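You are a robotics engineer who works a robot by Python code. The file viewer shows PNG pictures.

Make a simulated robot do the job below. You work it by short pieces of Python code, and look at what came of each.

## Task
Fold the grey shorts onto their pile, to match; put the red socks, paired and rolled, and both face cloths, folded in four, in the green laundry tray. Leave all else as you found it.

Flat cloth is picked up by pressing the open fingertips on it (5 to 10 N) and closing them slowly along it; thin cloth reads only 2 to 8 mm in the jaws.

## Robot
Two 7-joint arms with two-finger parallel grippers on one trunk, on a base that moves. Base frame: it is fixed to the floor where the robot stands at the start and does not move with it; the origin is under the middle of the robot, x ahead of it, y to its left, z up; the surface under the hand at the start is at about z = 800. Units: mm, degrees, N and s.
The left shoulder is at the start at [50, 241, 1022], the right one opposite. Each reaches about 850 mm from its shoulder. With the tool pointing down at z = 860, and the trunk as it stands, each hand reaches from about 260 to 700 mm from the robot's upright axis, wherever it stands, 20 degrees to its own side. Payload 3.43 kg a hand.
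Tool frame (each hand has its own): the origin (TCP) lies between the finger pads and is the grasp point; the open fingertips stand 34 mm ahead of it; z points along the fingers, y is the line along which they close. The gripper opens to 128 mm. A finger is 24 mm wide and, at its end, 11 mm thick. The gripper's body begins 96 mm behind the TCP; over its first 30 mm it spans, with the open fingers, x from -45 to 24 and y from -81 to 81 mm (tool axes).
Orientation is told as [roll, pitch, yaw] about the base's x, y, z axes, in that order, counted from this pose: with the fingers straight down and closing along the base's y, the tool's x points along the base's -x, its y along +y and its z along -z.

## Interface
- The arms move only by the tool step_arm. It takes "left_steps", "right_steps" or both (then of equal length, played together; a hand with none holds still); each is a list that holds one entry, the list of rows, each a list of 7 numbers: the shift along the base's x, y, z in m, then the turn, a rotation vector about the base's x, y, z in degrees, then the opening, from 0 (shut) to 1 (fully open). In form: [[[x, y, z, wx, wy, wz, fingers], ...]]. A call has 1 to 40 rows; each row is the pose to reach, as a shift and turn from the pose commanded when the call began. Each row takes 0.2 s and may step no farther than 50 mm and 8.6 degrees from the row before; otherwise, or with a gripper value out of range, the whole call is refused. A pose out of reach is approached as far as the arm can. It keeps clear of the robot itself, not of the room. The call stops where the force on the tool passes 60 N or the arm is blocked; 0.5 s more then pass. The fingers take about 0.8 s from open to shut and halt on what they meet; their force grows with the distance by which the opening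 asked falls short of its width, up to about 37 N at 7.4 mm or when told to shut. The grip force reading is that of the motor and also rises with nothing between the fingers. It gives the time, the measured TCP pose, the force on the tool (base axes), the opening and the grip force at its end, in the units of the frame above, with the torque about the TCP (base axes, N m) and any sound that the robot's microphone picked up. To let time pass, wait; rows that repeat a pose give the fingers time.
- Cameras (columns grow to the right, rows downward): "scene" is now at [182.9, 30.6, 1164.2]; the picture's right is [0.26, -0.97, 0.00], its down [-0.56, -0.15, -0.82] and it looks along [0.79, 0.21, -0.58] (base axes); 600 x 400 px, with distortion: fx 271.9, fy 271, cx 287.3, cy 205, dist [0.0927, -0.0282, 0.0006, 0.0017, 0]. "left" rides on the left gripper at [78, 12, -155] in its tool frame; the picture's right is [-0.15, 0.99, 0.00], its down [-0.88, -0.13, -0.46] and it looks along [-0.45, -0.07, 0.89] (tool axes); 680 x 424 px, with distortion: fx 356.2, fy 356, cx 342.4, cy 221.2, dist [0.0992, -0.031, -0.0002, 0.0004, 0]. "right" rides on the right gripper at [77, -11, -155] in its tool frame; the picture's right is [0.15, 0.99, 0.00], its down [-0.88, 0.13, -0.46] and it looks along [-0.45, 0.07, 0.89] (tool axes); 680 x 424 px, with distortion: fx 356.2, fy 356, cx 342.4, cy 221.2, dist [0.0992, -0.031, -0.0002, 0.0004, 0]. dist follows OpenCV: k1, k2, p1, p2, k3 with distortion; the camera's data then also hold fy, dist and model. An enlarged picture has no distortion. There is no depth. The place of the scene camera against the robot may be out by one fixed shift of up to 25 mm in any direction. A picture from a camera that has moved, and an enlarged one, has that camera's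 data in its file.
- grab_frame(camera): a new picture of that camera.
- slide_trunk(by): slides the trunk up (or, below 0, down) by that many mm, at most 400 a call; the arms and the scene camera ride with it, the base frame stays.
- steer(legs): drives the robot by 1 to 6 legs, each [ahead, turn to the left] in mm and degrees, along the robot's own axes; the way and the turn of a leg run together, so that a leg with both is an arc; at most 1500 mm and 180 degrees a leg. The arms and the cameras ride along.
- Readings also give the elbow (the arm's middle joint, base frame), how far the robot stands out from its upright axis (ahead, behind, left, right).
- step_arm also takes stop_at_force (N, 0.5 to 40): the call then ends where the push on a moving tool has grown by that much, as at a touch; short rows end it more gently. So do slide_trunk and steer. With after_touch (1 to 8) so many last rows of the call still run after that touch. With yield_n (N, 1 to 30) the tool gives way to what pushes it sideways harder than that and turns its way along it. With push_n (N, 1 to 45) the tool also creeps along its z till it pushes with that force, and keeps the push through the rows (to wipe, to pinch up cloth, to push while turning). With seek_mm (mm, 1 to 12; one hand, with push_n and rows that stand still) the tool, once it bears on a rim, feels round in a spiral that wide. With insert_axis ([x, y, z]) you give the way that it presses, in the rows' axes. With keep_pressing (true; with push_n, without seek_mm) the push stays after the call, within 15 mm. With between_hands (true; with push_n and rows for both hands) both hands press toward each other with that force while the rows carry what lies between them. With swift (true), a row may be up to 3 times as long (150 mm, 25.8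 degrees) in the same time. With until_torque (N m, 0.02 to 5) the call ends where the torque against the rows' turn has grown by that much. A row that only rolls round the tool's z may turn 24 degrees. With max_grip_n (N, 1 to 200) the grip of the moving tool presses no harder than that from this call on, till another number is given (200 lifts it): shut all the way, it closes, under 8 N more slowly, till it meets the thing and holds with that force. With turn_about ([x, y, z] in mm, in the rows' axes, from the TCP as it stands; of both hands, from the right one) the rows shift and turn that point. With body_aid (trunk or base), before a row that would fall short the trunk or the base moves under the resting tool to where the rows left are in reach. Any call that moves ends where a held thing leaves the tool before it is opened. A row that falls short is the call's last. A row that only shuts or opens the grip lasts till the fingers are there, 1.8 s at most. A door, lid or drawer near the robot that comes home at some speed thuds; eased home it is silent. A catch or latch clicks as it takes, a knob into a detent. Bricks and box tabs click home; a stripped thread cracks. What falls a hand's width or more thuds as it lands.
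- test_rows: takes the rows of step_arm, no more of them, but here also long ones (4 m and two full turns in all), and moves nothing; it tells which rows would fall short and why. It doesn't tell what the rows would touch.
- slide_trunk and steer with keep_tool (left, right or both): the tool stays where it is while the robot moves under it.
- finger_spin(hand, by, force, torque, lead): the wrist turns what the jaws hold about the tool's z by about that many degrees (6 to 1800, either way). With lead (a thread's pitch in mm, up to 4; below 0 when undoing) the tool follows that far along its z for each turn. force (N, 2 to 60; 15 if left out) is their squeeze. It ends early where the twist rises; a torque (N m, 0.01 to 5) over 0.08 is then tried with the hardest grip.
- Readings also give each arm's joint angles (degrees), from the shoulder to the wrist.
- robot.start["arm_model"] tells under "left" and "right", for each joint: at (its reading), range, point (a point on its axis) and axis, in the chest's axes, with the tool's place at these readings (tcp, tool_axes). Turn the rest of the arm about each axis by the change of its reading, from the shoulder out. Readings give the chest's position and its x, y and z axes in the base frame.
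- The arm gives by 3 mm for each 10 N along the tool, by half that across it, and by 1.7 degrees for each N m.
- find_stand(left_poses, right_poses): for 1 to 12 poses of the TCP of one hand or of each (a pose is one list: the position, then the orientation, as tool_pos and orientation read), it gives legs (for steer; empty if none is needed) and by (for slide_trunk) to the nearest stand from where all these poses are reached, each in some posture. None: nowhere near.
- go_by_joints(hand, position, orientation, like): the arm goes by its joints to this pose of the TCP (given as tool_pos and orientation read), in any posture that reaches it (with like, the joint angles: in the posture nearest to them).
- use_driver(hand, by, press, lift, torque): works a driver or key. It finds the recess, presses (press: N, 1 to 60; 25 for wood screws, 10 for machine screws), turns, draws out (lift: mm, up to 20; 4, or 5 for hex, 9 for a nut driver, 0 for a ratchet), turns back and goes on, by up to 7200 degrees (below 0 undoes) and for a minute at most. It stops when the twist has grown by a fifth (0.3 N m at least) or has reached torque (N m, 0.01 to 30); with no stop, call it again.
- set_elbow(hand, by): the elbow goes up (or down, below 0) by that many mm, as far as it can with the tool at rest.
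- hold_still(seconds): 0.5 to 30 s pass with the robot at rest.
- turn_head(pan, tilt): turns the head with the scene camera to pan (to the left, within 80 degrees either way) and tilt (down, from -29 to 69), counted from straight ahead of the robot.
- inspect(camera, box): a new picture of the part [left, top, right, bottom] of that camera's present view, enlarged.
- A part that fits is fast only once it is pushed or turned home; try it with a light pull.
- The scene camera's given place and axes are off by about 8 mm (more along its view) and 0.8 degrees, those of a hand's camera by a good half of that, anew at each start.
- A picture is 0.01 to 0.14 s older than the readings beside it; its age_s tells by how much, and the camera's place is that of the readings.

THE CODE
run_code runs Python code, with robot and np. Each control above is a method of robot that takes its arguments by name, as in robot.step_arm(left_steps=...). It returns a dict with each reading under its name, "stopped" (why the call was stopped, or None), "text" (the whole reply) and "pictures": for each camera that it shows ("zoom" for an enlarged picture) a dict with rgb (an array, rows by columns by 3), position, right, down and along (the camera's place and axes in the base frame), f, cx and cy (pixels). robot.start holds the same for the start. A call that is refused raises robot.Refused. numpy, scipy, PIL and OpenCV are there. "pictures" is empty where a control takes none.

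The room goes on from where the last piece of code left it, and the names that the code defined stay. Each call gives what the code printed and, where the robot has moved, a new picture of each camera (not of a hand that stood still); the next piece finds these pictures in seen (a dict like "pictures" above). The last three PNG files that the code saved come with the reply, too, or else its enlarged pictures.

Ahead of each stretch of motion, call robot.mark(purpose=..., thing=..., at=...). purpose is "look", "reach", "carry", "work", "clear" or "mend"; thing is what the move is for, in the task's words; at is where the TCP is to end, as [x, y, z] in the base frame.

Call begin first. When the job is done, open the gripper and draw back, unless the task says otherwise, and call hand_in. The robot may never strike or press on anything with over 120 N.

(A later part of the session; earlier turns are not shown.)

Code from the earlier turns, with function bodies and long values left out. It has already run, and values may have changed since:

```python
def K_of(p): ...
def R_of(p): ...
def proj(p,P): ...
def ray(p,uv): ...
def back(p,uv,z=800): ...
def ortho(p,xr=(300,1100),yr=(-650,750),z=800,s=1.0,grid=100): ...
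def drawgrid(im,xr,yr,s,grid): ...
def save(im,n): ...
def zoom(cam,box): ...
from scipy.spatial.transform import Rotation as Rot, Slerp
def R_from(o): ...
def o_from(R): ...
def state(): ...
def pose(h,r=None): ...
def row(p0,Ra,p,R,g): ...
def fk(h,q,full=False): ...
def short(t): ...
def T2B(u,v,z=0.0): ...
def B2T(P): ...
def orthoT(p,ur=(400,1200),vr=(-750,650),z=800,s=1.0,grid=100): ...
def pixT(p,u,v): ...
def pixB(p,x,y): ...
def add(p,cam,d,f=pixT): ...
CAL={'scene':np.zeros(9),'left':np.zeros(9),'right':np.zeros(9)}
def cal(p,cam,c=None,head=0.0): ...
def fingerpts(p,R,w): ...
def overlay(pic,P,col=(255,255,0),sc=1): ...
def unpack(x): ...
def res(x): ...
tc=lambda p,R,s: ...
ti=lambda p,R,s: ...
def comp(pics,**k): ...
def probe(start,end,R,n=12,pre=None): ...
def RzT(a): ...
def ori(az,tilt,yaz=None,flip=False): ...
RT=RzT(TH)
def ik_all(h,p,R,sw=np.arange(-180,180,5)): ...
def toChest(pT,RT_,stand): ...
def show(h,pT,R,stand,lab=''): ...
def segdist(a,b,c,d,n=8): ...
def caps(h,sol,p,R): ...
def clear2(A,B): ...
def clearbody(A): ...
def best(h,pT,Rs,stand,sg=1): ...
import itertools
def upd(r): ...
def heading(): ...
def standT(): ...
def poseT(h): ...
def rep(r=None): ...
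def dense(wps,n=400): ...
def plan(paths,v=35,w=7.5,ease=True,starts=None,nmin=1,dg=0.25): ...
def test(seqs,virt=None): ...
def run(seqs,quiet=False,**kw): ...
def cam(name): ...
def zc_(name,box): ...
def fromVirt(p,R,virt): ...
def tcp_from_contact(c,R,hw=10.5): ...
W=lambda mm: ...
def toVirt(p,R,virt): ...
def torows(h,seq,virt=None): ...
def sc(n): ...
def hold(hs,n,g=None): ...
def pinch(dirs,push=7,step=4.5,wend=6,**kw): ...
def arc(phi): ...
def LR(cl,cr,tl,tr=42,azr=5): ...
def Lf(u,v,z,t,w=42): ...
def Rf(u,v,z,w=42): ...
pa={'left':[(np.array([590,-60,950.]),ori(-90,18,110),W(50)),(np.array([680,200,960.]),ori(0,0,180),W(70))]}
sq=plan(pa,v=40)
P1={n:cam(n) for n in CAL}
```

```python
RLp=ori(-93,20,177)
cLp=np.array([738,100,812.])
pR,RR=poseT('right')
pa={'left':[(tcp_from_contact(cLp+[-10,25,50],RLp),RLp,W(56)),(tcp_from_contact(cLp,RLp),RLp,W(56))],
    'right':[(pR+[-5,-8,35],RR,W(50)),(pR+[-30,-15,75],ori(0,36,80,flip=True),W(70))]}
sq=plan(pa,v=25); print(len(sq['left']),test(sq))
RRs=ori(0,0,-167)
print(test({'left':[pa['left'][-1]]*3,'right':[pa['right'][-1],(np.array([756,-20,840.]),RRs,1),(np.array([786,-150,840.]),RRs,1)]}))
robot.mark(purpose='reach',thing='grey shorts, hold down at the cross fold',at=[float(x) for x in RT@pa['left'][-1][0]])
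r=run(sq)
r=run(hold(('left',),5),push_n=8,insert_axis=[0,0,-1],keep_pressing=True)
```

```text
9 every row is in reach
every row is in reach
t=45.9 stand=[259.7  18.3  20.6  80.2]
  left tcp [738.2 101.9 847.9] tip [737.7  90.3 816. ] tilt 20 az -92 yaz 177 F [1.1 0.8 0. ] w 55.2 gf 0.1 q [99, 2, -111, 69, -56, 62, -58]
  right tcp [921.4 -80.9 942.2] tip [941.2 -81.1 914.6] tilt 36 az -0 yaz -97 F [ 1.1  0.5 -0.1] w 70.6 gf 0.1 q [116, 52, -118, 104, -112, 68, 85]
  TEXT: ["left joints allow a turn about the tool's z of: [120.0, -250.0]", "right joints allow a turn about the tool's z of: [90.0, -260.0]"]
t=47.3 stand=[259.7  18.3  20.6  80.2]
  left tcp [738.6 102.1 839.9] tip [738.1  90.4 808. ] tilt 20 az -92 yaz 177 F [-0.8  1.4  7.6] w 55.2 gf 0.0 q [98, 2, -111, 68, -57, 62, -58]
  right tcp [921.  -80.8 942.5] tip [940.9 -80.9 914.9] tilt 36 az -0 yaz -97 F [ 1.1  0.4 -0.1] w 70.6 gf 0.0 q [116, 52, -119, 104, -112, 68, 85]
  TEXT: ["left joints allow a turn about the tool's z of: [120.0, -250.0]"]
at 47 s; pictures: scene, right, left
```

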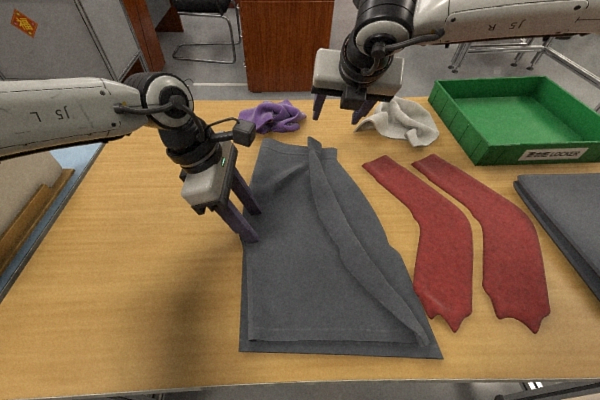

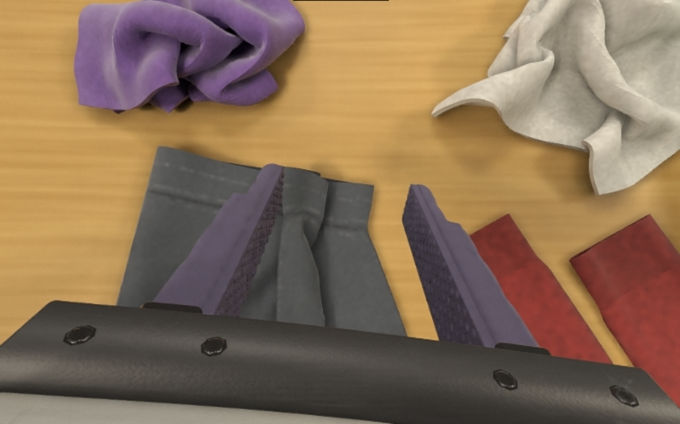

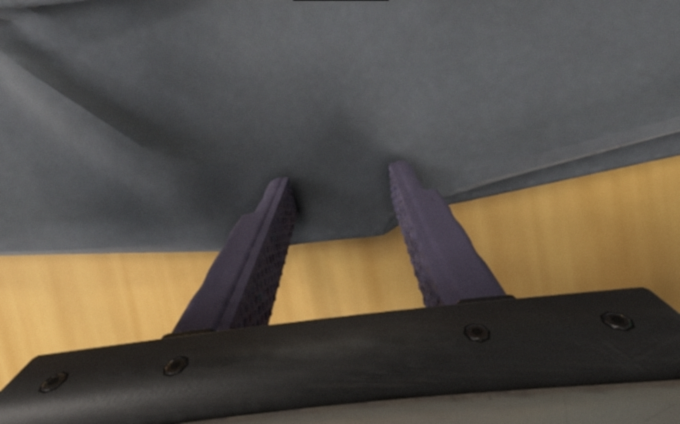

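```python
RRs=ori(0,0,-167); dS=np.array([np.sin(np.radians(13)),-np.cos(np.radians(13)),0])
c0=np.array([756,-16,805+34.])
pa={'right':[(c0+[25,-15,60],ori(0,8,-150),1),(c0+[0,0,4],RRs,1)]}
sq=plan(pa,v=30); print(len(sq['right']),test(sq))
robot.mark(purpose='reach',thing='grey shorts, turned-back seam',at=[float(x) for x in RT@c0])
r=run(sq)
r=run(hold(('right',),4),push_n=3,insert_axis=[0,0,-1])
```

```text
12 every row is in reach
t=49.9 stand=[259.7  18.2  20.6  79.5]
  left tcp [738.5 102.  839.9] tip [738.   90.3 808. ] tilt 20 az -92 yaz 177 F [-0.5  2.   8.1] w 55.2 gf 0.1 q [98, 2, -111, 69, -57, 62, -58]
  right tcp [756.2 -16.2 842.9] tip [756.1 -16.3 808.9] tilt 0 az -167 yaz -167 F [-1.2  0.6 -0.2] w 127.5 gf 0.0 q [105, 43, -114, 104, -82, 74, 155]
  TEXT: ["right joints allow a turn about the tool's z of: [20.0, -320.0]"]
t=50.9 stand=[259.7  18.3  20.6  79.5]
  left tcp [738.5 102.  839.9] tip [738.   90.3 808. ] tilt 20 az -92 yaz 177 F [-0.2  1.6  7.6] w 55.2 gf 0.0 q [98, 2, -111, 69, -57, 62, -58]
  right tcp [756.2 -16.  839.6] tip [756.3 -16.  805.6] tilt 0 az 13 yaz -167 F [-1.6  0.3  2.4] w 127.5 gf 0.0 q [105, 43, -114, 104, -83, 74, 155]
  TEXT: ["right joints allow a turn about the tool's z of: [20.0, -320.0]"]
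at 51 s; pictures: scene, right
```

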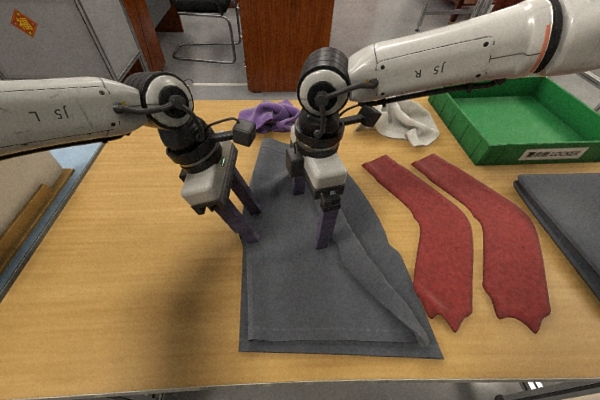

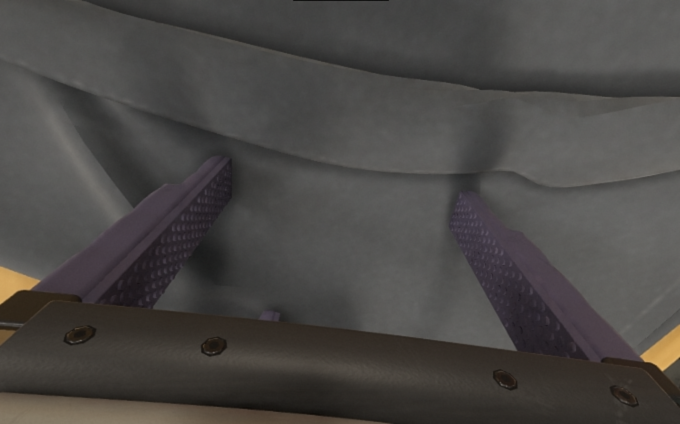

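```python
p,R=poseT('right')
pa={'right':[(p+dS*10+[0,0,1.5],R,1),(p+dS*70+[0,0,1.5],R,1),(p+dS*122+[0,0,2.5],R,1),(p+dS*140+[0,0,22],R,1)]}
sq=plan(pa,v=9); print(len(sq['right']),test(sq))
robot.mark(purpose='work',thing='grey shorts, smooth the turned-back seam',at=[float(x) for x in RT@pa['right'][-1][0]])
r=run(sq)
P1={n:cam(n) for n in CAL}
save(orthoT(P1['scene'],ur=(460,1100),vr=(-450,300),z=808,s=1.5,grid=50),'b.png')
```

```text
19 every row is in reach
t=55.2 stand=[259.7  18.3  20.6  80.5]
  left tcp [738.5 101.9 839.9] tip [738.1  90.2 808. ] tilt 20 az -92 yaz 177 F [-0.4  1.3  7.4] w 55.2 gf 0.1 q [98, 2, -111, 69, -57, 62, -58]
  right tcp [ 787.7 -152.8  860.2] tip [ 787.8 -152.8  826.2] tilt 0 az 13 yaz -167 F [-0.6 -0.9 -0.2] w 127.5 gf 0.1 q [110, 65, -116, 106, -84, 80, 136]
  TEXT: ["right joints allow a turn about the tool's z of: [30.0, -300.0]"]
at 55 s; pictures: scene, right, b.png
```

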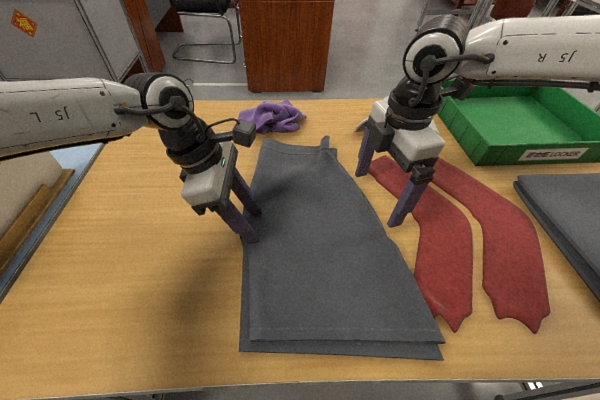

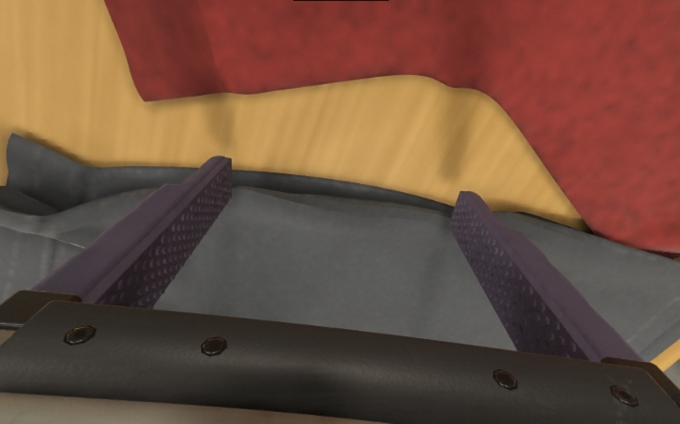

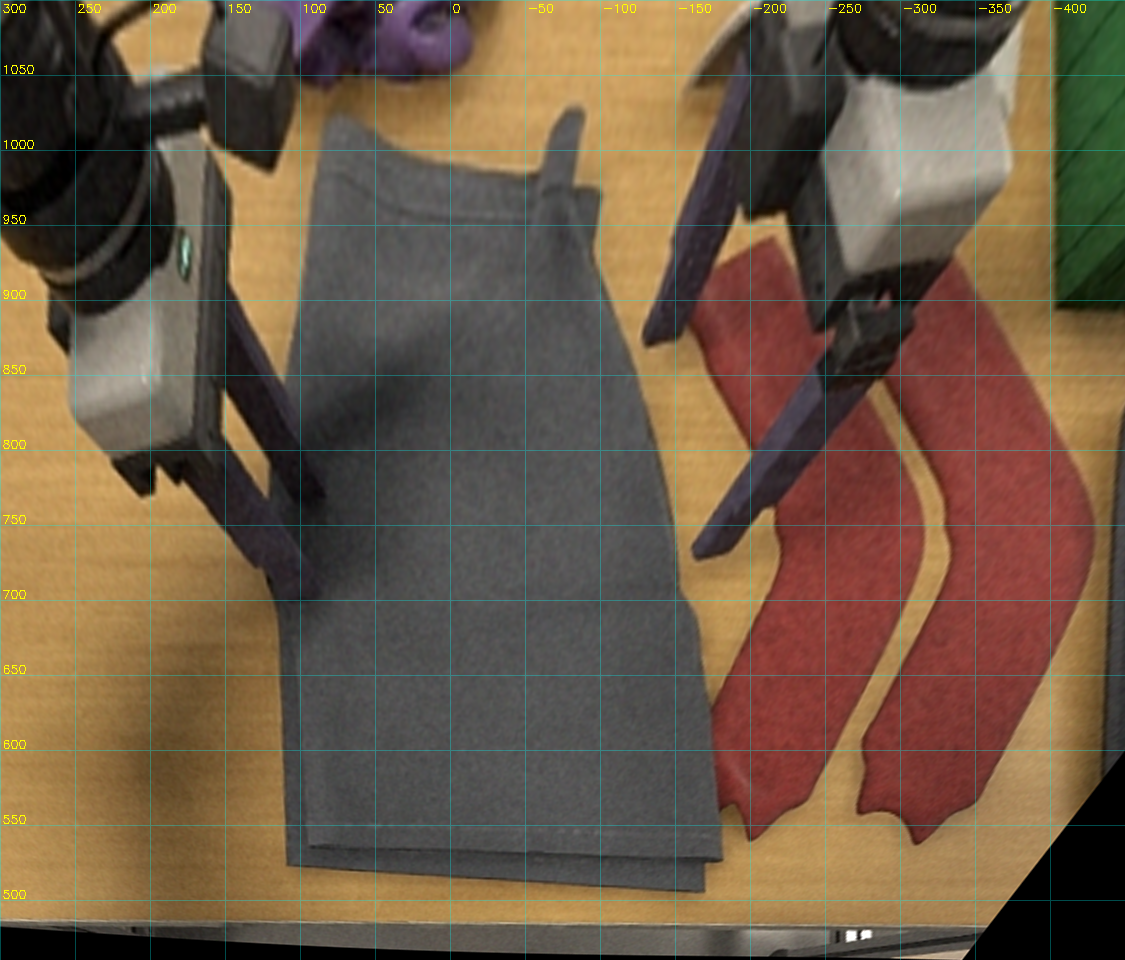

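```python
save(zc_('scene',[290,120,370,173])['rgb'],'a.png')
save(zc_('right',[0,110,200,310])['rgb'],'b.png')
save(cam('left')['rgb'],'c.png')
```

```text
at 55 s; pictures: a.png, b.png, c.png
```

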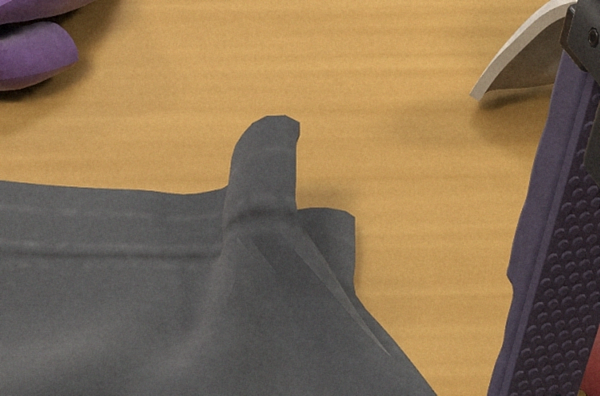

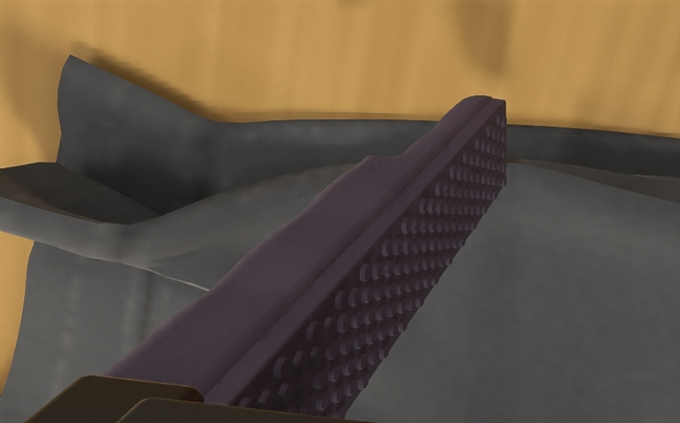

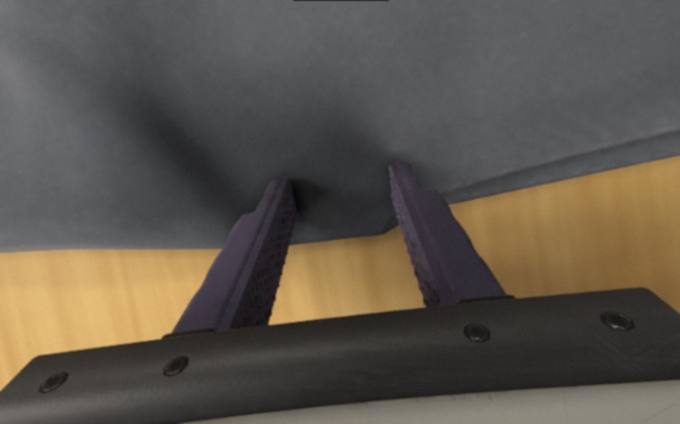

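```python
Rf_=ori(0,12,-172)
def tp(u,v,z,R): return np.array([u,v,z],float)-34*R[:,2]
RRp=ori(0,0,-178)
pa={'right':[(tp(880,-70,875,ori(0,8,-170)),ori(0,8,-170),W(50)),(tp(962,-22,835,Rf_),Rf_,W(14)),(tp(966,-32,814,Rf_),Rf_,W(14))]}
sq=plan(pa,v=30)
s2=plan({'right':[(tp(966,-70,812,Rf_),Rf_,W(14)),(tp(964,-100,810.5,Rf_),Rf_,W(14)),(tp(955,-118,835,Rf_),Rf_,W(14))]},v=11,starts={'right':sq['right'][-1]},ease=False)
s3=plan({'right':[(tp(850,-135,870,RRp),RRp,W(56)),(tp(728,-126,850,RRp),RRp,W(56))]},v=35,starts={'right':s2['right'][-1]})
al={'right':sq['right']+s2['right']}
print(len(al['right']),test({'right':al['right']+s3['right']}))
robot.mark(purpose='work',thing='grey shorts, smooth the waist corner',at=[float(x) for x in RT@s2['right'][-1][0]])
r=run(al,quiet=True)
robot.mark(purpose='reach',thing='grey shorts, cross fold',at=[float(x) for x in RT@s3['right'][-1][0]])
r=run(s3)
P1={n:cam(n) for n in CAL}
save(orthoT(P1['scene'],ur=(460,1100),vr=(-450,300),z=808,s=1.5,grid=50),'b.png')
save(zc_('scene',[250,120,370,200])['rgb'],'a.png')
```

```text
21 every row is in reach
t=61.9 stand=[259.7  18.2  20.6  79.9]
  left tcp [738.6 101.8 839.8] tip [738.2  90.1 807.9] tilt 20 az -92 yaz 177 F [-0.3  1.5  7.7] w 55.2 gf 0.0 q [98, 2, -111, 69, -57, 62, -58]
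  right tcp [ 727.6 -125.6  884.5] tip [ 727.8 -125.6  850.5] tilt 0 az 21 yaz -178 F [ 1.  -1.9  0.1] w 55.7 gf 0.1 q [114, 66, -114, 119, -83, 83, 159]
  TEXT: ["right joints allow a turn about the tool's z of: [10.0, -330.0]"]
at 62 s; pictures: scene, right, b.png, a.png
```

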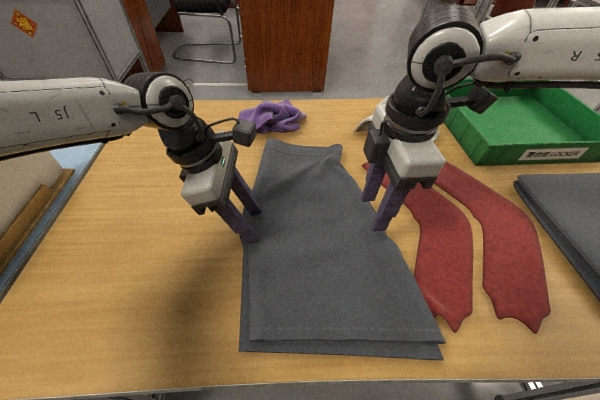

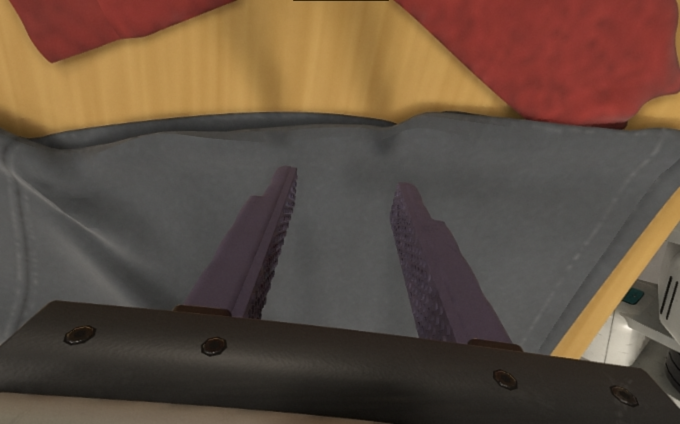

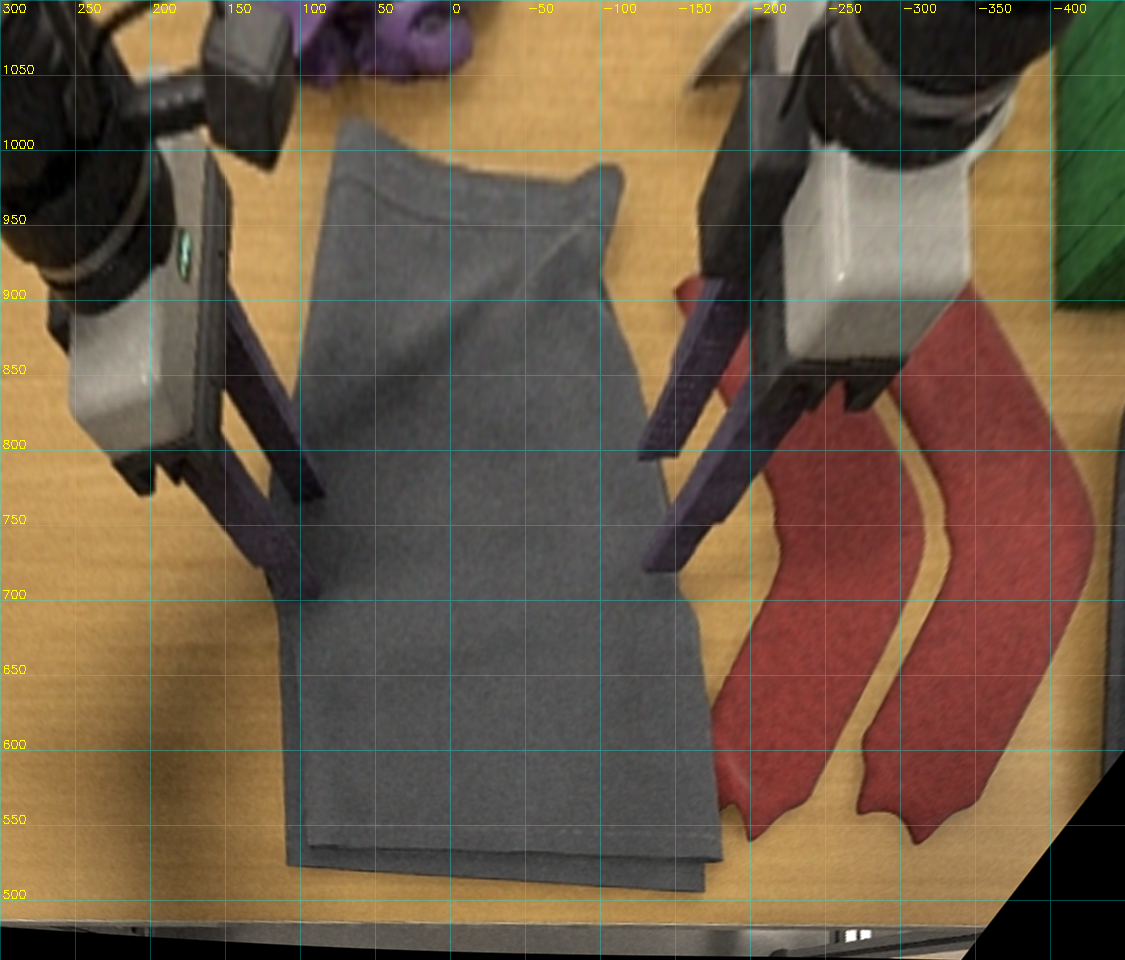

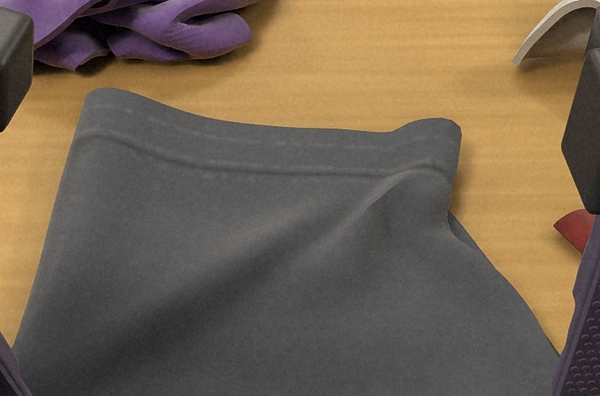

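```python
def lay(h,v,z,t,lean=0,yoff=0):
    u=800 if h=='left' else 572
    R=ori(0,0,90+yoff) if h=='left' else ori(0,0,90+yoff)   # closing axis along v
    R=Rot.from_euler('x',-t,degrees=True).as_matrix()@Rot.from_euler('y',-lean,degrees=True).as_matrix()@R
    return tp(u,v,z,R),R
print(np.round(lay('left',-600,900,30,10)[1],2))
out=[]
for vr_,hd,tz in itertools.product((-100,-150,-200,-250,-300),(-30,-40,-50,-60,-70),(80,140,200)):
    st=(235,vr_,hd,tz); ms=[]; sols=[]
    for h,v,z,ts,leans in (('left',-690,1090,(25,35,45),(0,15,25)),('right',-690,1090,(10,25,40),(0,15)),('left',-445,852,(25,),(0,15)),('right',-445,852,(25,),(0,15))):
        bb=None
        for t in ts:
            for ln in leans:
                p,R=lay(h,v,z,t,ln); b=best(h,p,[R],st)
                if b and (bb is None or b[0]>bb[0][0]): bb=(b,t,ln)
        if bb is None: break
        sols.append(bb)
    if len(sols)==4: out.append((st,[(round(b[0][0]),b[1],b[2],round(b[0][1][0][6])) for b in sols]))
for o in sorted(out,key=lambda o:-min(a[0] for a in o[1]))[:15]: print(o)
```

```text
[[-0.98  0.    0.17]
 [-0.09  0.87 -0.49]
 [-0.15 -0.5  -0.85]]
((235, -150, -40, 200), [(21, 45, 15, -94), (21, 40, 15, -151), (55, 25, 0, -103), (28, 25, 15, -117)])
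((235, -200, -40, 140), [(33, 45, 15, -85), (21, 40, 15, -151), (49, 25, 0, -100), (22, 25, 15, -114)])
((235, -250, -30, 200), [(28, 45, 15, -86), (26, 25, 15, -143), (54, 25, 0, -109), (21, 25, 15, -99)])
((235, -200, -40, 200), [(35, 45, 15, -81), (27, 40, 15, -145), (54, 25, 0, -103), (20, 25, 15, -112)])
((235, -250, -30, 80), [(24, 45, 25, -78), (18, 40, 15, -147), (44, 25, 0, -107), (20, 25, 15, -100)])
((235, -150, -50, 200), [(42, 45, 15, -77), (17, 40, 15, -155), (54, 25, 0, -97), (21, 25, 15, -134)])
((235, -250, -30, 140), [(27, 45, 15, -90), (23, 25, 15, -149), (48, 25, 0, -107), (17, 25, 15, -101)])
((235, -100, -60, 80), [(41, 45, 25, -74), (16, 25, 15, 156), (43, 25, 0, -91), (16, 25, 15, -150)])
((235, -200, -30, 200), [(15, 45, 25, -75), (25, 40, 15, -140), (49, 25, 0, -110), (23, 25, 15, -104)])
((235, -100, -60, 200), [(47, 45, 15, -78), (14, 10, 15, 150), (54, 25, 0, -94), (16, 25, 15, -147)])
((235, -150, -40, 140), [(19, 45, 25, -78), (14, 40, 15, -158), (49, 25, 0, -101), (25, 25, 15, -119)])
((235, -200, -50, 200), [(49, 45, 0, -100), (21, 40, 15, -151), (50, 25, 0, -98), (14, 25, 15, -129)])
((235, -250, -40, 80), [(42, 45, 15, -84), (20, 40, 15, -152), (43, 25, 0, -100), (14, 25, 15, -111)])
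((235, -100, -50, 80), [(13, 45, 25, -91), (18, 10, 15, 152), (44, 25, 0, -95), (27, 25, 15, -135)])
((235, -100, -50, 140), [(25, 45, 25, -77), (13, 10, 15, 159), (49, 25, 0, -96), (26, 25, 15, -133)])
at 62 s; pictures: none, as the robot has not moved
```

```python
def lay(h,v,z,t,lean=0,u=None):
    if u is None: u=800 if h=='left' else 572
    R=ori(0,0,90) if h=='left' else ori(0,0,-90)
    R=Rot.from_euler('x',-t,degrees=True).as_matrix()@Rot.from_euler('y',-lean,degrees=True).as_matrix()@R
    return tp(u,v,z,R),R
out=[]
for vr_,hd,tz in itertools.product((-150,-200,-250,-300),(-25,-35,-45,-55),(80,140,190)):
    st=(235,vr_,hd,tz); sols=[]
    for h,v,z,ts,leans in (('left',-690,1090,(25,35,45),(0,)),('right',-690,1090,(10,25,40),(8,)),('left',-450,852,(35,),(0,)),('right',-450,852,(35,),(8,))):
        bb=None
        for t in ts:
            for ln in leans:
                p,R=lay(h,v,z,t,ln); b=best(h,p,[R],st)
                if b and (bb is None or b[0]>bb[0][0]): bb=(b,t,ln)
        if bb is None: break
        sols.append(bb)
    if len(sols)==4:
        cl=clear2(caps('left',*sols[2][0][1:4]),caps('right',*sols[3][0][1:4])); cb=clearbody(caps('right',*sols[3][0][1:4]))
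        out.append((st,[(round(b[0][0]),b[1],round(b[0][1][0][6])) for b in sols],round(cl),round(cb)))
for o in sorted(out,key=lambda o:-min(a[0] for a in o[1]))[:12]: print(o)
```

```text
((235, -150, -45, 190), [(9, 45, -121), (32, 25, 9), (59, 35, -102), (14, 35, 57)], 46, 132)
((235, -250, -35, 140), [(32, 45, -112), (29, 10, 14), (51, 35, -108), (9, 35, 71)], 46, 89)
((235, -200, -45, 80), [(25, 45, -112), (25, 40, 15), (45, 35, -99), (8, 35, 58)], 46, 97)
((235, -250, -35, 190), [(34, 45, -114), (30, 25, 31), (55, 35, -111), (8, 35, 72)], 46, 89)
((235, -300, -25, 190), [(26, 45, -121), (27, 25, 43), (53, 35, -119), (8, 35, 82)], 46, 87)
((235, -150, -55, 140), [(36, 45, -107), (24, 40, 9), (45, 35, -101), (7, 35, 39)], 46, 109)
((235, -150, -55, 190), [(41, 45, -107), (26, 25, 1), (48, 35, -104), (7, 35, 40)], 46, 109)
((235, -200, -45, 140), [(35, 45, -107), (31, 10, 0), (47, 35, -101), (7, 35, 60)], 46, 97)
((235, -250, -35, 80), [(21, 45, -116), (25, 10, 10), (49, 35, -105), (7, 35, 71)], 46, 89)
((235, -300, -25, 80), [(14, 45, -122), (24, 10, 22), (53, 35, -113), (7, 35, 81)], 46, 87)
((235, -300, -25, 140), [(24, 45, -122), (24, 10, 27), (56, 35, -116), (7, 35, 81)], 46, 87)
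((235, -150, -55, 80), [(27, 45, -109), (22, 40, 2), (43, 35, -94), (6, 35, 45)], 46, 109)
at 62 s; pictures: none, as the robot has not moved
```

```python
RRp=ori(0,0,-3)
pa={'right':[(tp(727,-127,843,ori(0,0,-120)),ori(0,0,-120),W(56)),(tp(727,-128,832,ori(0,0,-60)),ori(0,0,-60),W(56)),(tp(726,-128,811,RRp),RRp,W(56))]}
sq=plan(pa,v=30,w=16); print(len(sq['right']),test(sq))
robot.mark(purpose='reach',thing='grey shorts, cross fold',at=[float(x) for x in RT@pa['right'][-1][0]])
try: r=run(sq)
except robot.Refused as e:
    print(e); sq=plan(pa,v=30,w=8.3); r=run(sq)
r=run(hold(('left','right'),4),push_n=8,insert_axis=[0,0,-1])
robot.mark(purpose='work',thing='grey shorts, pinch the cross fold',at=[float(x) for x in RT@poseT('right')[0]])
r=pinch({'left':[0,0,0],'right':[0,0,0]},push=8)
save(zc_('scene',[200,120,470,380])['rgb'],'a.png')
```

```text
13 every row is in reach
row 4 steps farther than a row can; nothing moved
t=67.0 stand=[259.7  18.3  20.6  80.4]
  left tcp [738.6 101.7 839.8] tip [738.2  90.  807.9] tilt 20 az -92 yaz 177 F [-0.4  1.9  7.7] w 55.2 gf 0.1 q [98, 2, -111, 68, -57, 62, -58]
  right tcp [ 726.1 -127.8  844.7] tip [ 726.3 -127.9  810.7] tilt 0 az -3 yaz -3 F [-1.2 -0.  -0.1] w 55.7 gf 0.0 q [106, 66, -114, 120, -89, 79, -14]
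  TEXT: ["right joints allow a turn about the tool's z of: [180.0, -150.0]"]
t=67.9 stand=[259.7  18.2  20.6  80.6]
  left tcp [738.5 101.7 839.7] tip [738.1  90.  807.8] tilt 20 az -92 yaz 177 F [-0.1  2.2  8.7] w 55.2 gf 0.0 q [98, 2, -111, 68, -57, 62, -58]
  right tcp [ 726.6 -127.9  838.8] tip [ 726.9 -127.9  804.8] tilt 0 az -3 yaz -3 F [-0.4 -1.3  6.9] w 55.7 gf 0.0 q [105, 66, -114, 120, -90, 79, -14]
  TEXT: ["left joints allow a turn about the tool's z of: [120.0, -250.0]", "right joints allow a turn about the tool's z of: [180.0, -150.0]"]
t=73.5 stand=[259.7  18.3  20.6  80.5]
  left tcp [738.8 100.9 840. ] tip [738.4  89.  808.2] tilt 21 az -92 yaz 177 F [ 1.5 -0.1  8.9] w 7.1 gf 33.0 q [98, 2, -111, 68, -57, 62, -58]
  right tcp [ 726.3 -127.5  838.7] tip [ 726.4 -127.4  804.7] tilt 0 az 42 yaz -3 F [-3.3  1.3  7.1] w 11.2 gf 34.4 q [105, 66, -113, 119, -89, 79, -15]
  TEXT: ["left joints allow a turn about the tool's z of: [120.0, -250.0]", "right joints allow a turn about the tool's z of: [180.0, -150.0]"]
at 74 s; pictures: scene, right, left, a.png
```

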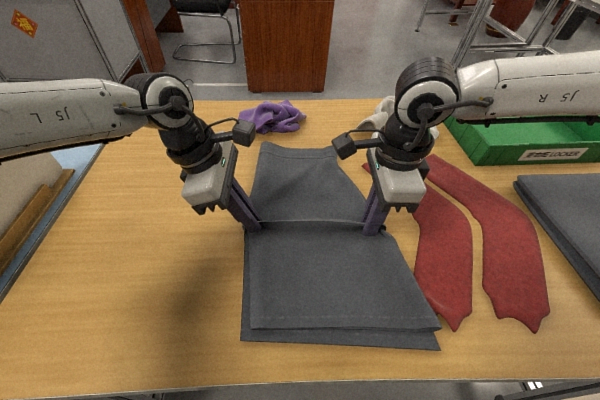

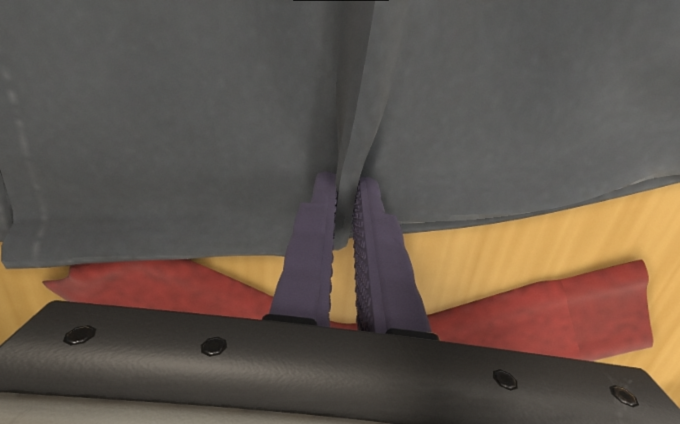

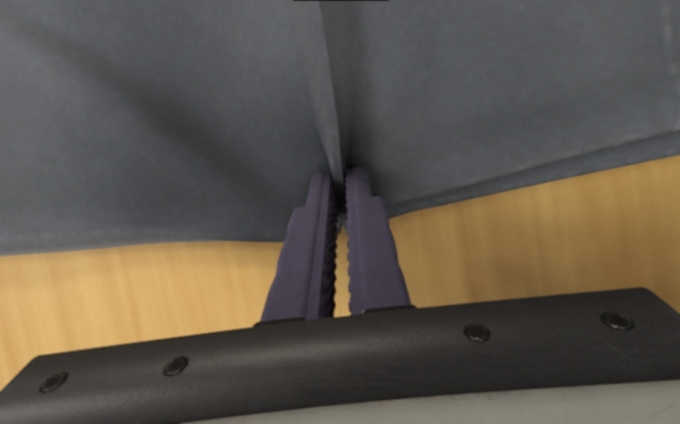

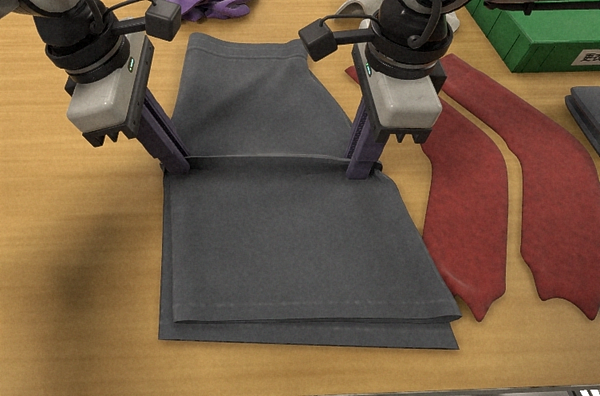

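```python
robot.mark(purpose='carry',thing='grey shorts',at=[float(x) for x in RT@(poseT('right')[0]+[0,0,95])])
r=upd(robot.slide_trunk(by=95)); rep(r)
```

```text
t=75.4 stand=[259.7  18.3  20.6 175.8]
  left tcp [738.3 101.5 929.6] tip [737.6  89.7 897.7] tilt 20 az -93 yaz 177 F [ 0.2  0.3 -0.3] w 7.0 gf 33.0 q [98, 2, -112, 68, -56, 62, -58]
  right tcp [ 727.4 -127.8  929.6] tip [ 727.4 -127.8  895.6] tilt 0 az -3 yaz -3 F [-1.7  1.6 -0.3] w 11.2 gf 34.3 q [104, 66, -113, 119, -90, 79, -14]
at 76 s; pictures: scene, right, left
```

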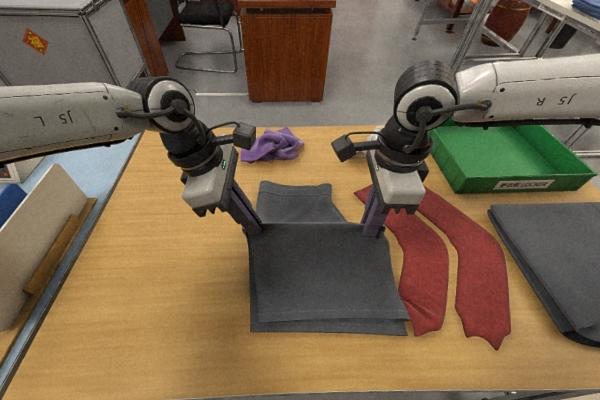

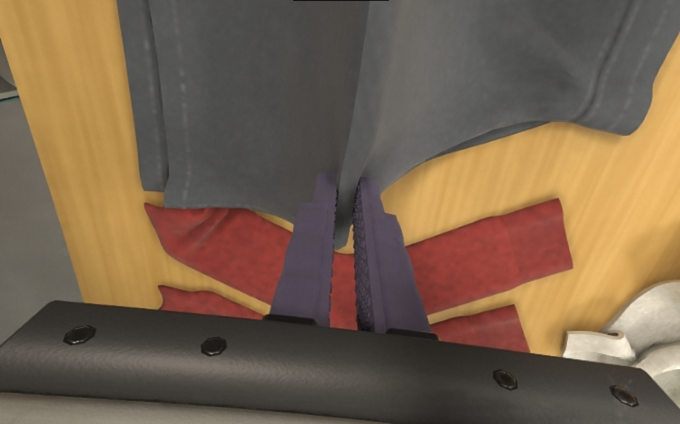

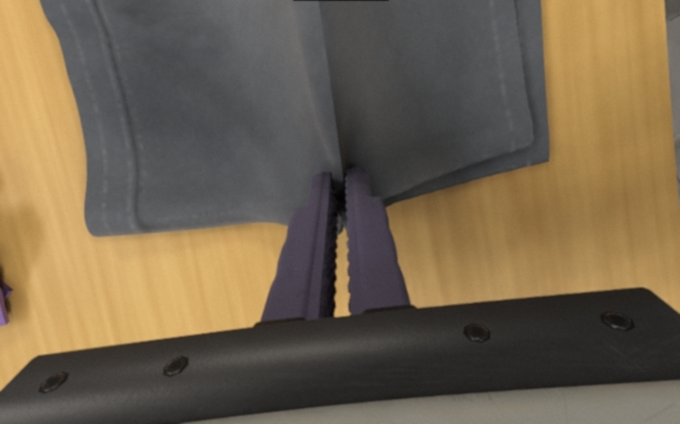

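```python
STB=(245,-235,-32,175)
lL=lay('left',-688,1112,42,-8,u=800); lR=lay('right',-688,1112,25,3,u=585)
vl=fromVirt(*lL,STB); vr=fromVirt(*lR,STB)
def tipof(p,R): return p+34*R[:,2]
print(tipof(*vl),tipof(*vr))
pL,RL=poseT('left'); pR,RR=poseT('right')
tl,tr_=tipof(pL,RL),tipof(pR,RR)
def mixR(Ra,Rb,f): return Slerp([0,1],Rot.from_matrix([Ra,Rb]))(f).as_matrix()
def wp(t,R,g=0): return (np.asarray(t,float)-34*R[:,2],R,g)
def midpair(f,z):
    a0,b0,a1,b1=tl+[0,40,0],tr_+[0,40,0],tipof(*vl),tipof(*vr)
    c=(a0+b0)/2*(1-f)+(a1+b1)/2*f; an0=np.arctan2(*(a0-b0)[1::-1]); an1=np.arctan2(*(a1-b1)[1::-1]); an=an0+(an1-an0)*f
    d=np.array([np.cos(an),np.sin(an),0])*107.5; c[2]=z
    return wp(c+d,mixR(RL,vl[1],f)),wp(c-d,mixR(RR,vr[1],f))
M=[midpair(0,990),midpair(0.08,1075),midpair(0.5,1108),midpair(1,1112)]
sq=plan({'left':[m[0] for m in M],'right':[m[1] for m in M]},v=26)
print(len(sq['left']),test(sq))
lay_seq={'left':[(*lay('left',v,z,t,-8,800),0) for v,z,t in ((-688,1112,42),(-570,965,38),(-450,852,35))],'right':[(*lay('right',v,z,t,3,585),0) for v,z,t in ((-688,1112,25),(-570,965,28),(-450,852,30))]}
print(test(lay_seq,STB))
robot.mark(purpose='carry',thing='grey shorts',at=[float(x) for x in RT@M[-1][1][0]])
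r=run(sq)
```

```text
[ 956.67538996  184.07523471 1112.8       ] [ 826.08958442   13.2760913  1112.8       ]
17 left hand would fall short: row 16, 17 (row 16: joint 4 at its end (1 is at the shoulder); short by 18.0 mm and 4.0 degrees; no clear posture reaches the last pose from here; it does with the base 100.0 mm ahead and 0.0 to the left; it does with the tool turned by [-15.0, -26.0, 3.0] degrees about the base axes; with body_aid the robot looks for a place from which the rows are in reach)
left hand would fall short: row 1 (row 1: the arm is stretched; short by 29.0 mm and 5.0 degrees; another posture of the arm reaches the last pose; with body_aid the robot looks for a place from which the rows are in reach)
t=79.6 stand=[259.7  18.2  20.6 175.6]
  left tcp [ 915.9  195.2 1137.4] tip [ 929.8  178.8 1111. ] tilt 39 az -50 yaz 148 F [ 0.9  0.1 -0.4] w 4.8 gf 24.7 q [102, -14, -90, 4, -55, 77, -129]
  right tcp [ 809.7   15.3 1143.6] tip [ 822.     8.3 1112.7] tilt 25 az -29 yaz -36 F [-0.5  0.   0.1] w 11.1 gf 34.2 q [124, 28, -106, 93, -84, 98, 24]
  TEXT: ['left hand out of reach, approached as far as the arm can: row 16 (row 16: joint 4 at its end (1 is at the shoulder); short by 18.0 mm and 4.0 degrees)', "left joints allow a turn about the tool's z of: [40.0, -300.0]", "right joints allow a turn about the tool's z of: [150.0, -190.0]"]
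at 80 s; pictures: scene, right, left
```

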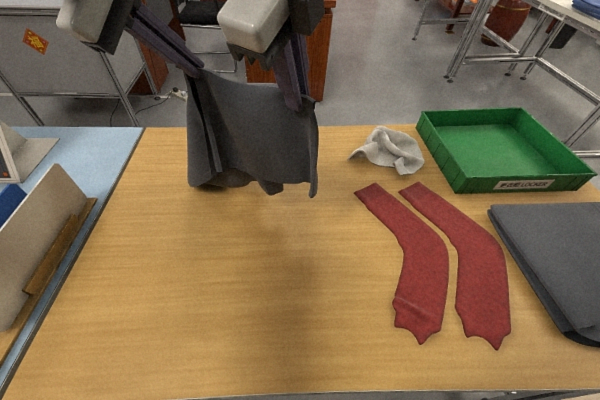

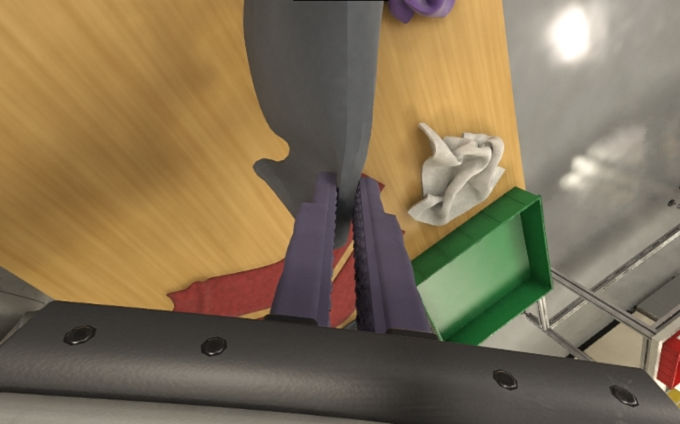

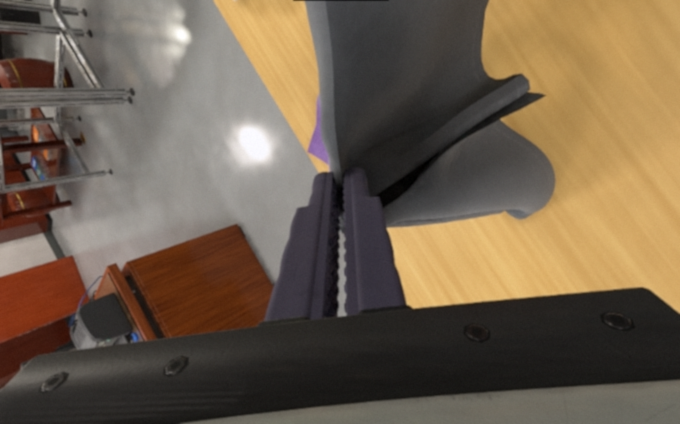

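```python
save(zc_('scene',[150,40,360,220])['rgb'],'a.png')
save(zc_('left',[280,0,620,260])['rgb'],'b.png')
save(zc_('right',[200,0,450,260])['rgb'],'c.png')
```

```text
at 83 s; pictures: a.png, b.png, c.png
```

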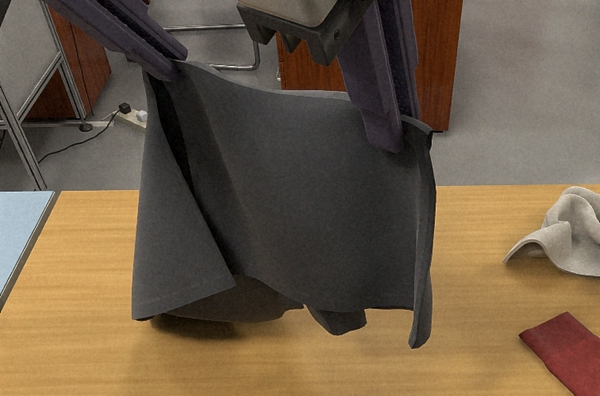

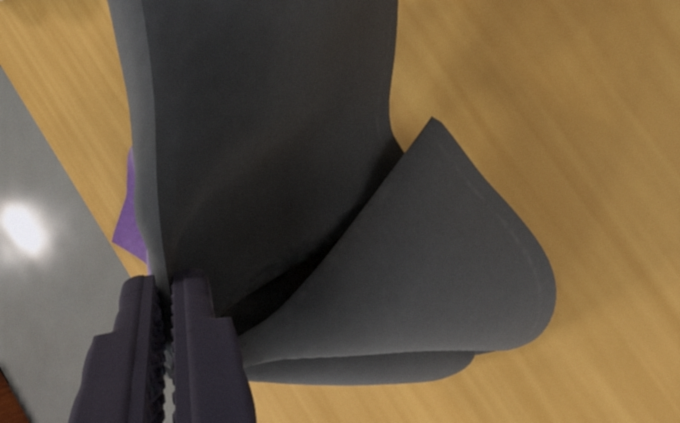

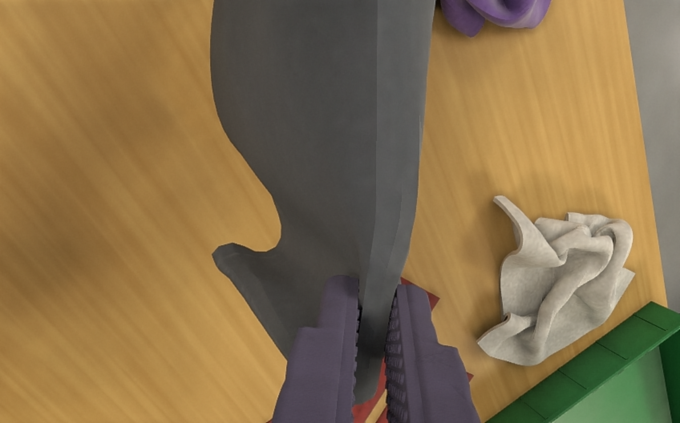

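```python
def ok(sq):
    t=test(sq); 
    if 'every row' not in t: print('TEST:',t)
    return 'every row' in t
def rob(f,l,z):
    s=standT(); return RzT(s[2])@np.array([f,l,z],float)+np.array([s[0],s[1],0])
def pairAt(f,z,t,half=109,l0=0,ln=6):
    hd=standT()[2]; out=[]
    for s,y in ((1,180),(-1,0)):
        R=RzT(hd)@Rot.from_euler('y',-t,degrees=True).as_matrix()@Rot.from_euler('x',-s*ln,degrees=True).as_matrix()@ori(0,0,y)
        out.append(wp(rob(f,l0+s*half,z),R))
    return out
for t in (10,20):
    M=[pairAt(370,1095,t),pairAt(480,945,t/2),pairAt(590,822,0)]
    print(t,np.round(M[0][0][1][:,2],2),test({'left':[m[0] for m in M],'right':[m[1] for m in M]}))
M=[pairAt(370,1095,12)]
sq=plan({'left':[m[0] for m in M],'right':[m[1] for m in M]},v=24)
print([round(np.linalg.norm(tipof(*a[:2])-tipof(*b[:2]))) for a,b in zip(sq['left'],sq['right'])])
robot.mark(purpose='mend',thing='grey shorts, slipped leg',at=[float(x) for x in RT@M[-1][1][0]])
if ok(sq): r=run(sq)
```

```text
10 [ 0.2  -0.04 -0.98] every row is in reach
20 [ 0.36  0.02 -0.93] every row is in reach
[200, 196, 192, 190, 188, 187, 187, 187, 189, 191, 193, 197, 201, 206, 211, 216, 218]
t=88.9 stand=[259.7  18.3  20.6 175.3]
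  left tcp [ 559.8  251.1 1128.2] tip [ 567.8  250.2 1095.1] tilt 14 az -6 yaz -159 F [ 0.   0.1 -1.1] w 4.6 gf 23.7 q [140, 39, -110, 124, -62, 73, -14]
  right tcp [ 638.5   40.5 1128.3] tip [ 643.7   46.3 1095.2] tilt 13 az 48 yaz 21 F [-0.7  0.7 -0.7] w 4.5 gf 9.9 q [121, 41, -90, 123, -70, 87, -8]
  TEXT: ["left joints allow a turn about the tool's z of: [160.0, -210.0]", "right joints allow a turn about the tool's z of: [210.0, -170.0]"]
at 89 s; pictures: scene, right, left
```

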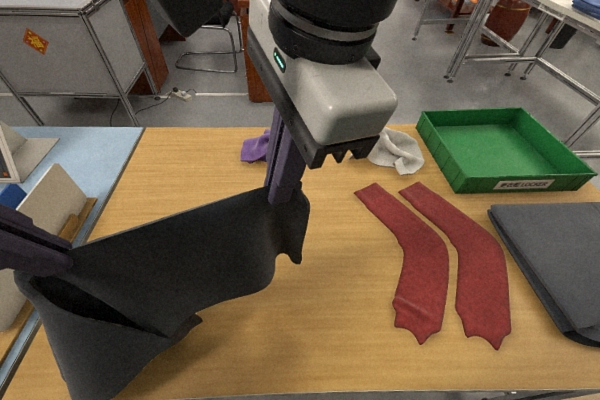

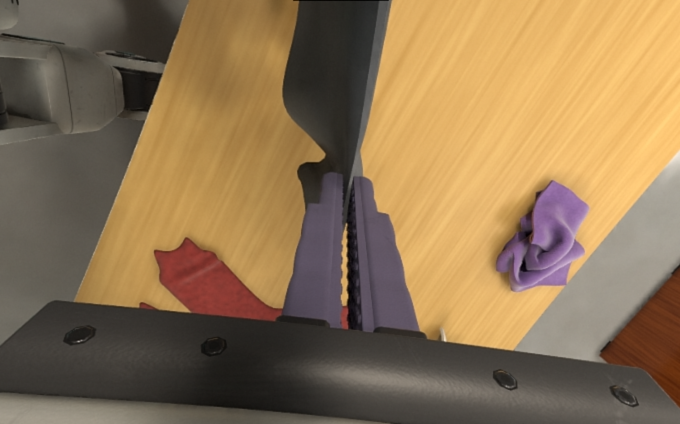

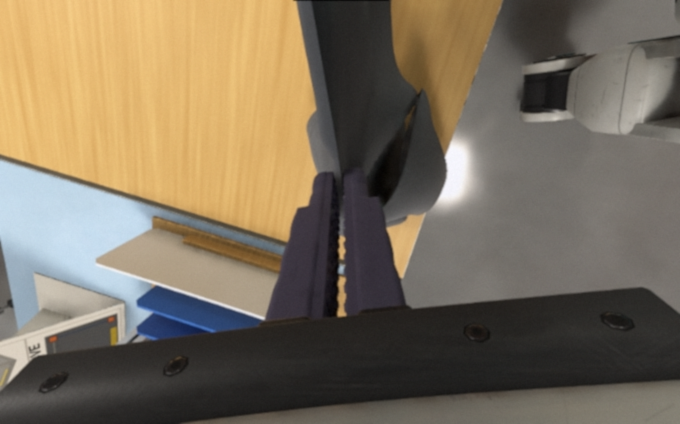

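```python
robot.mark(purpose='look',thing='grey shorts',at=[float(x) for x in RT@poseT('right')[0]])
r=upd(robot.turn_head(pan=3,tilt=58))
save(zc_('scene',[80,60,500,400])['rgb'],'a.png')
save(zc_('left',[250,0,520,260])['rgb'],'b.png')
save(zc_('right',[200,0,450,260])['rgb'],'c.png')
```

```text
at 91 s; pictures: scene, a.png, b.png, c.png
```

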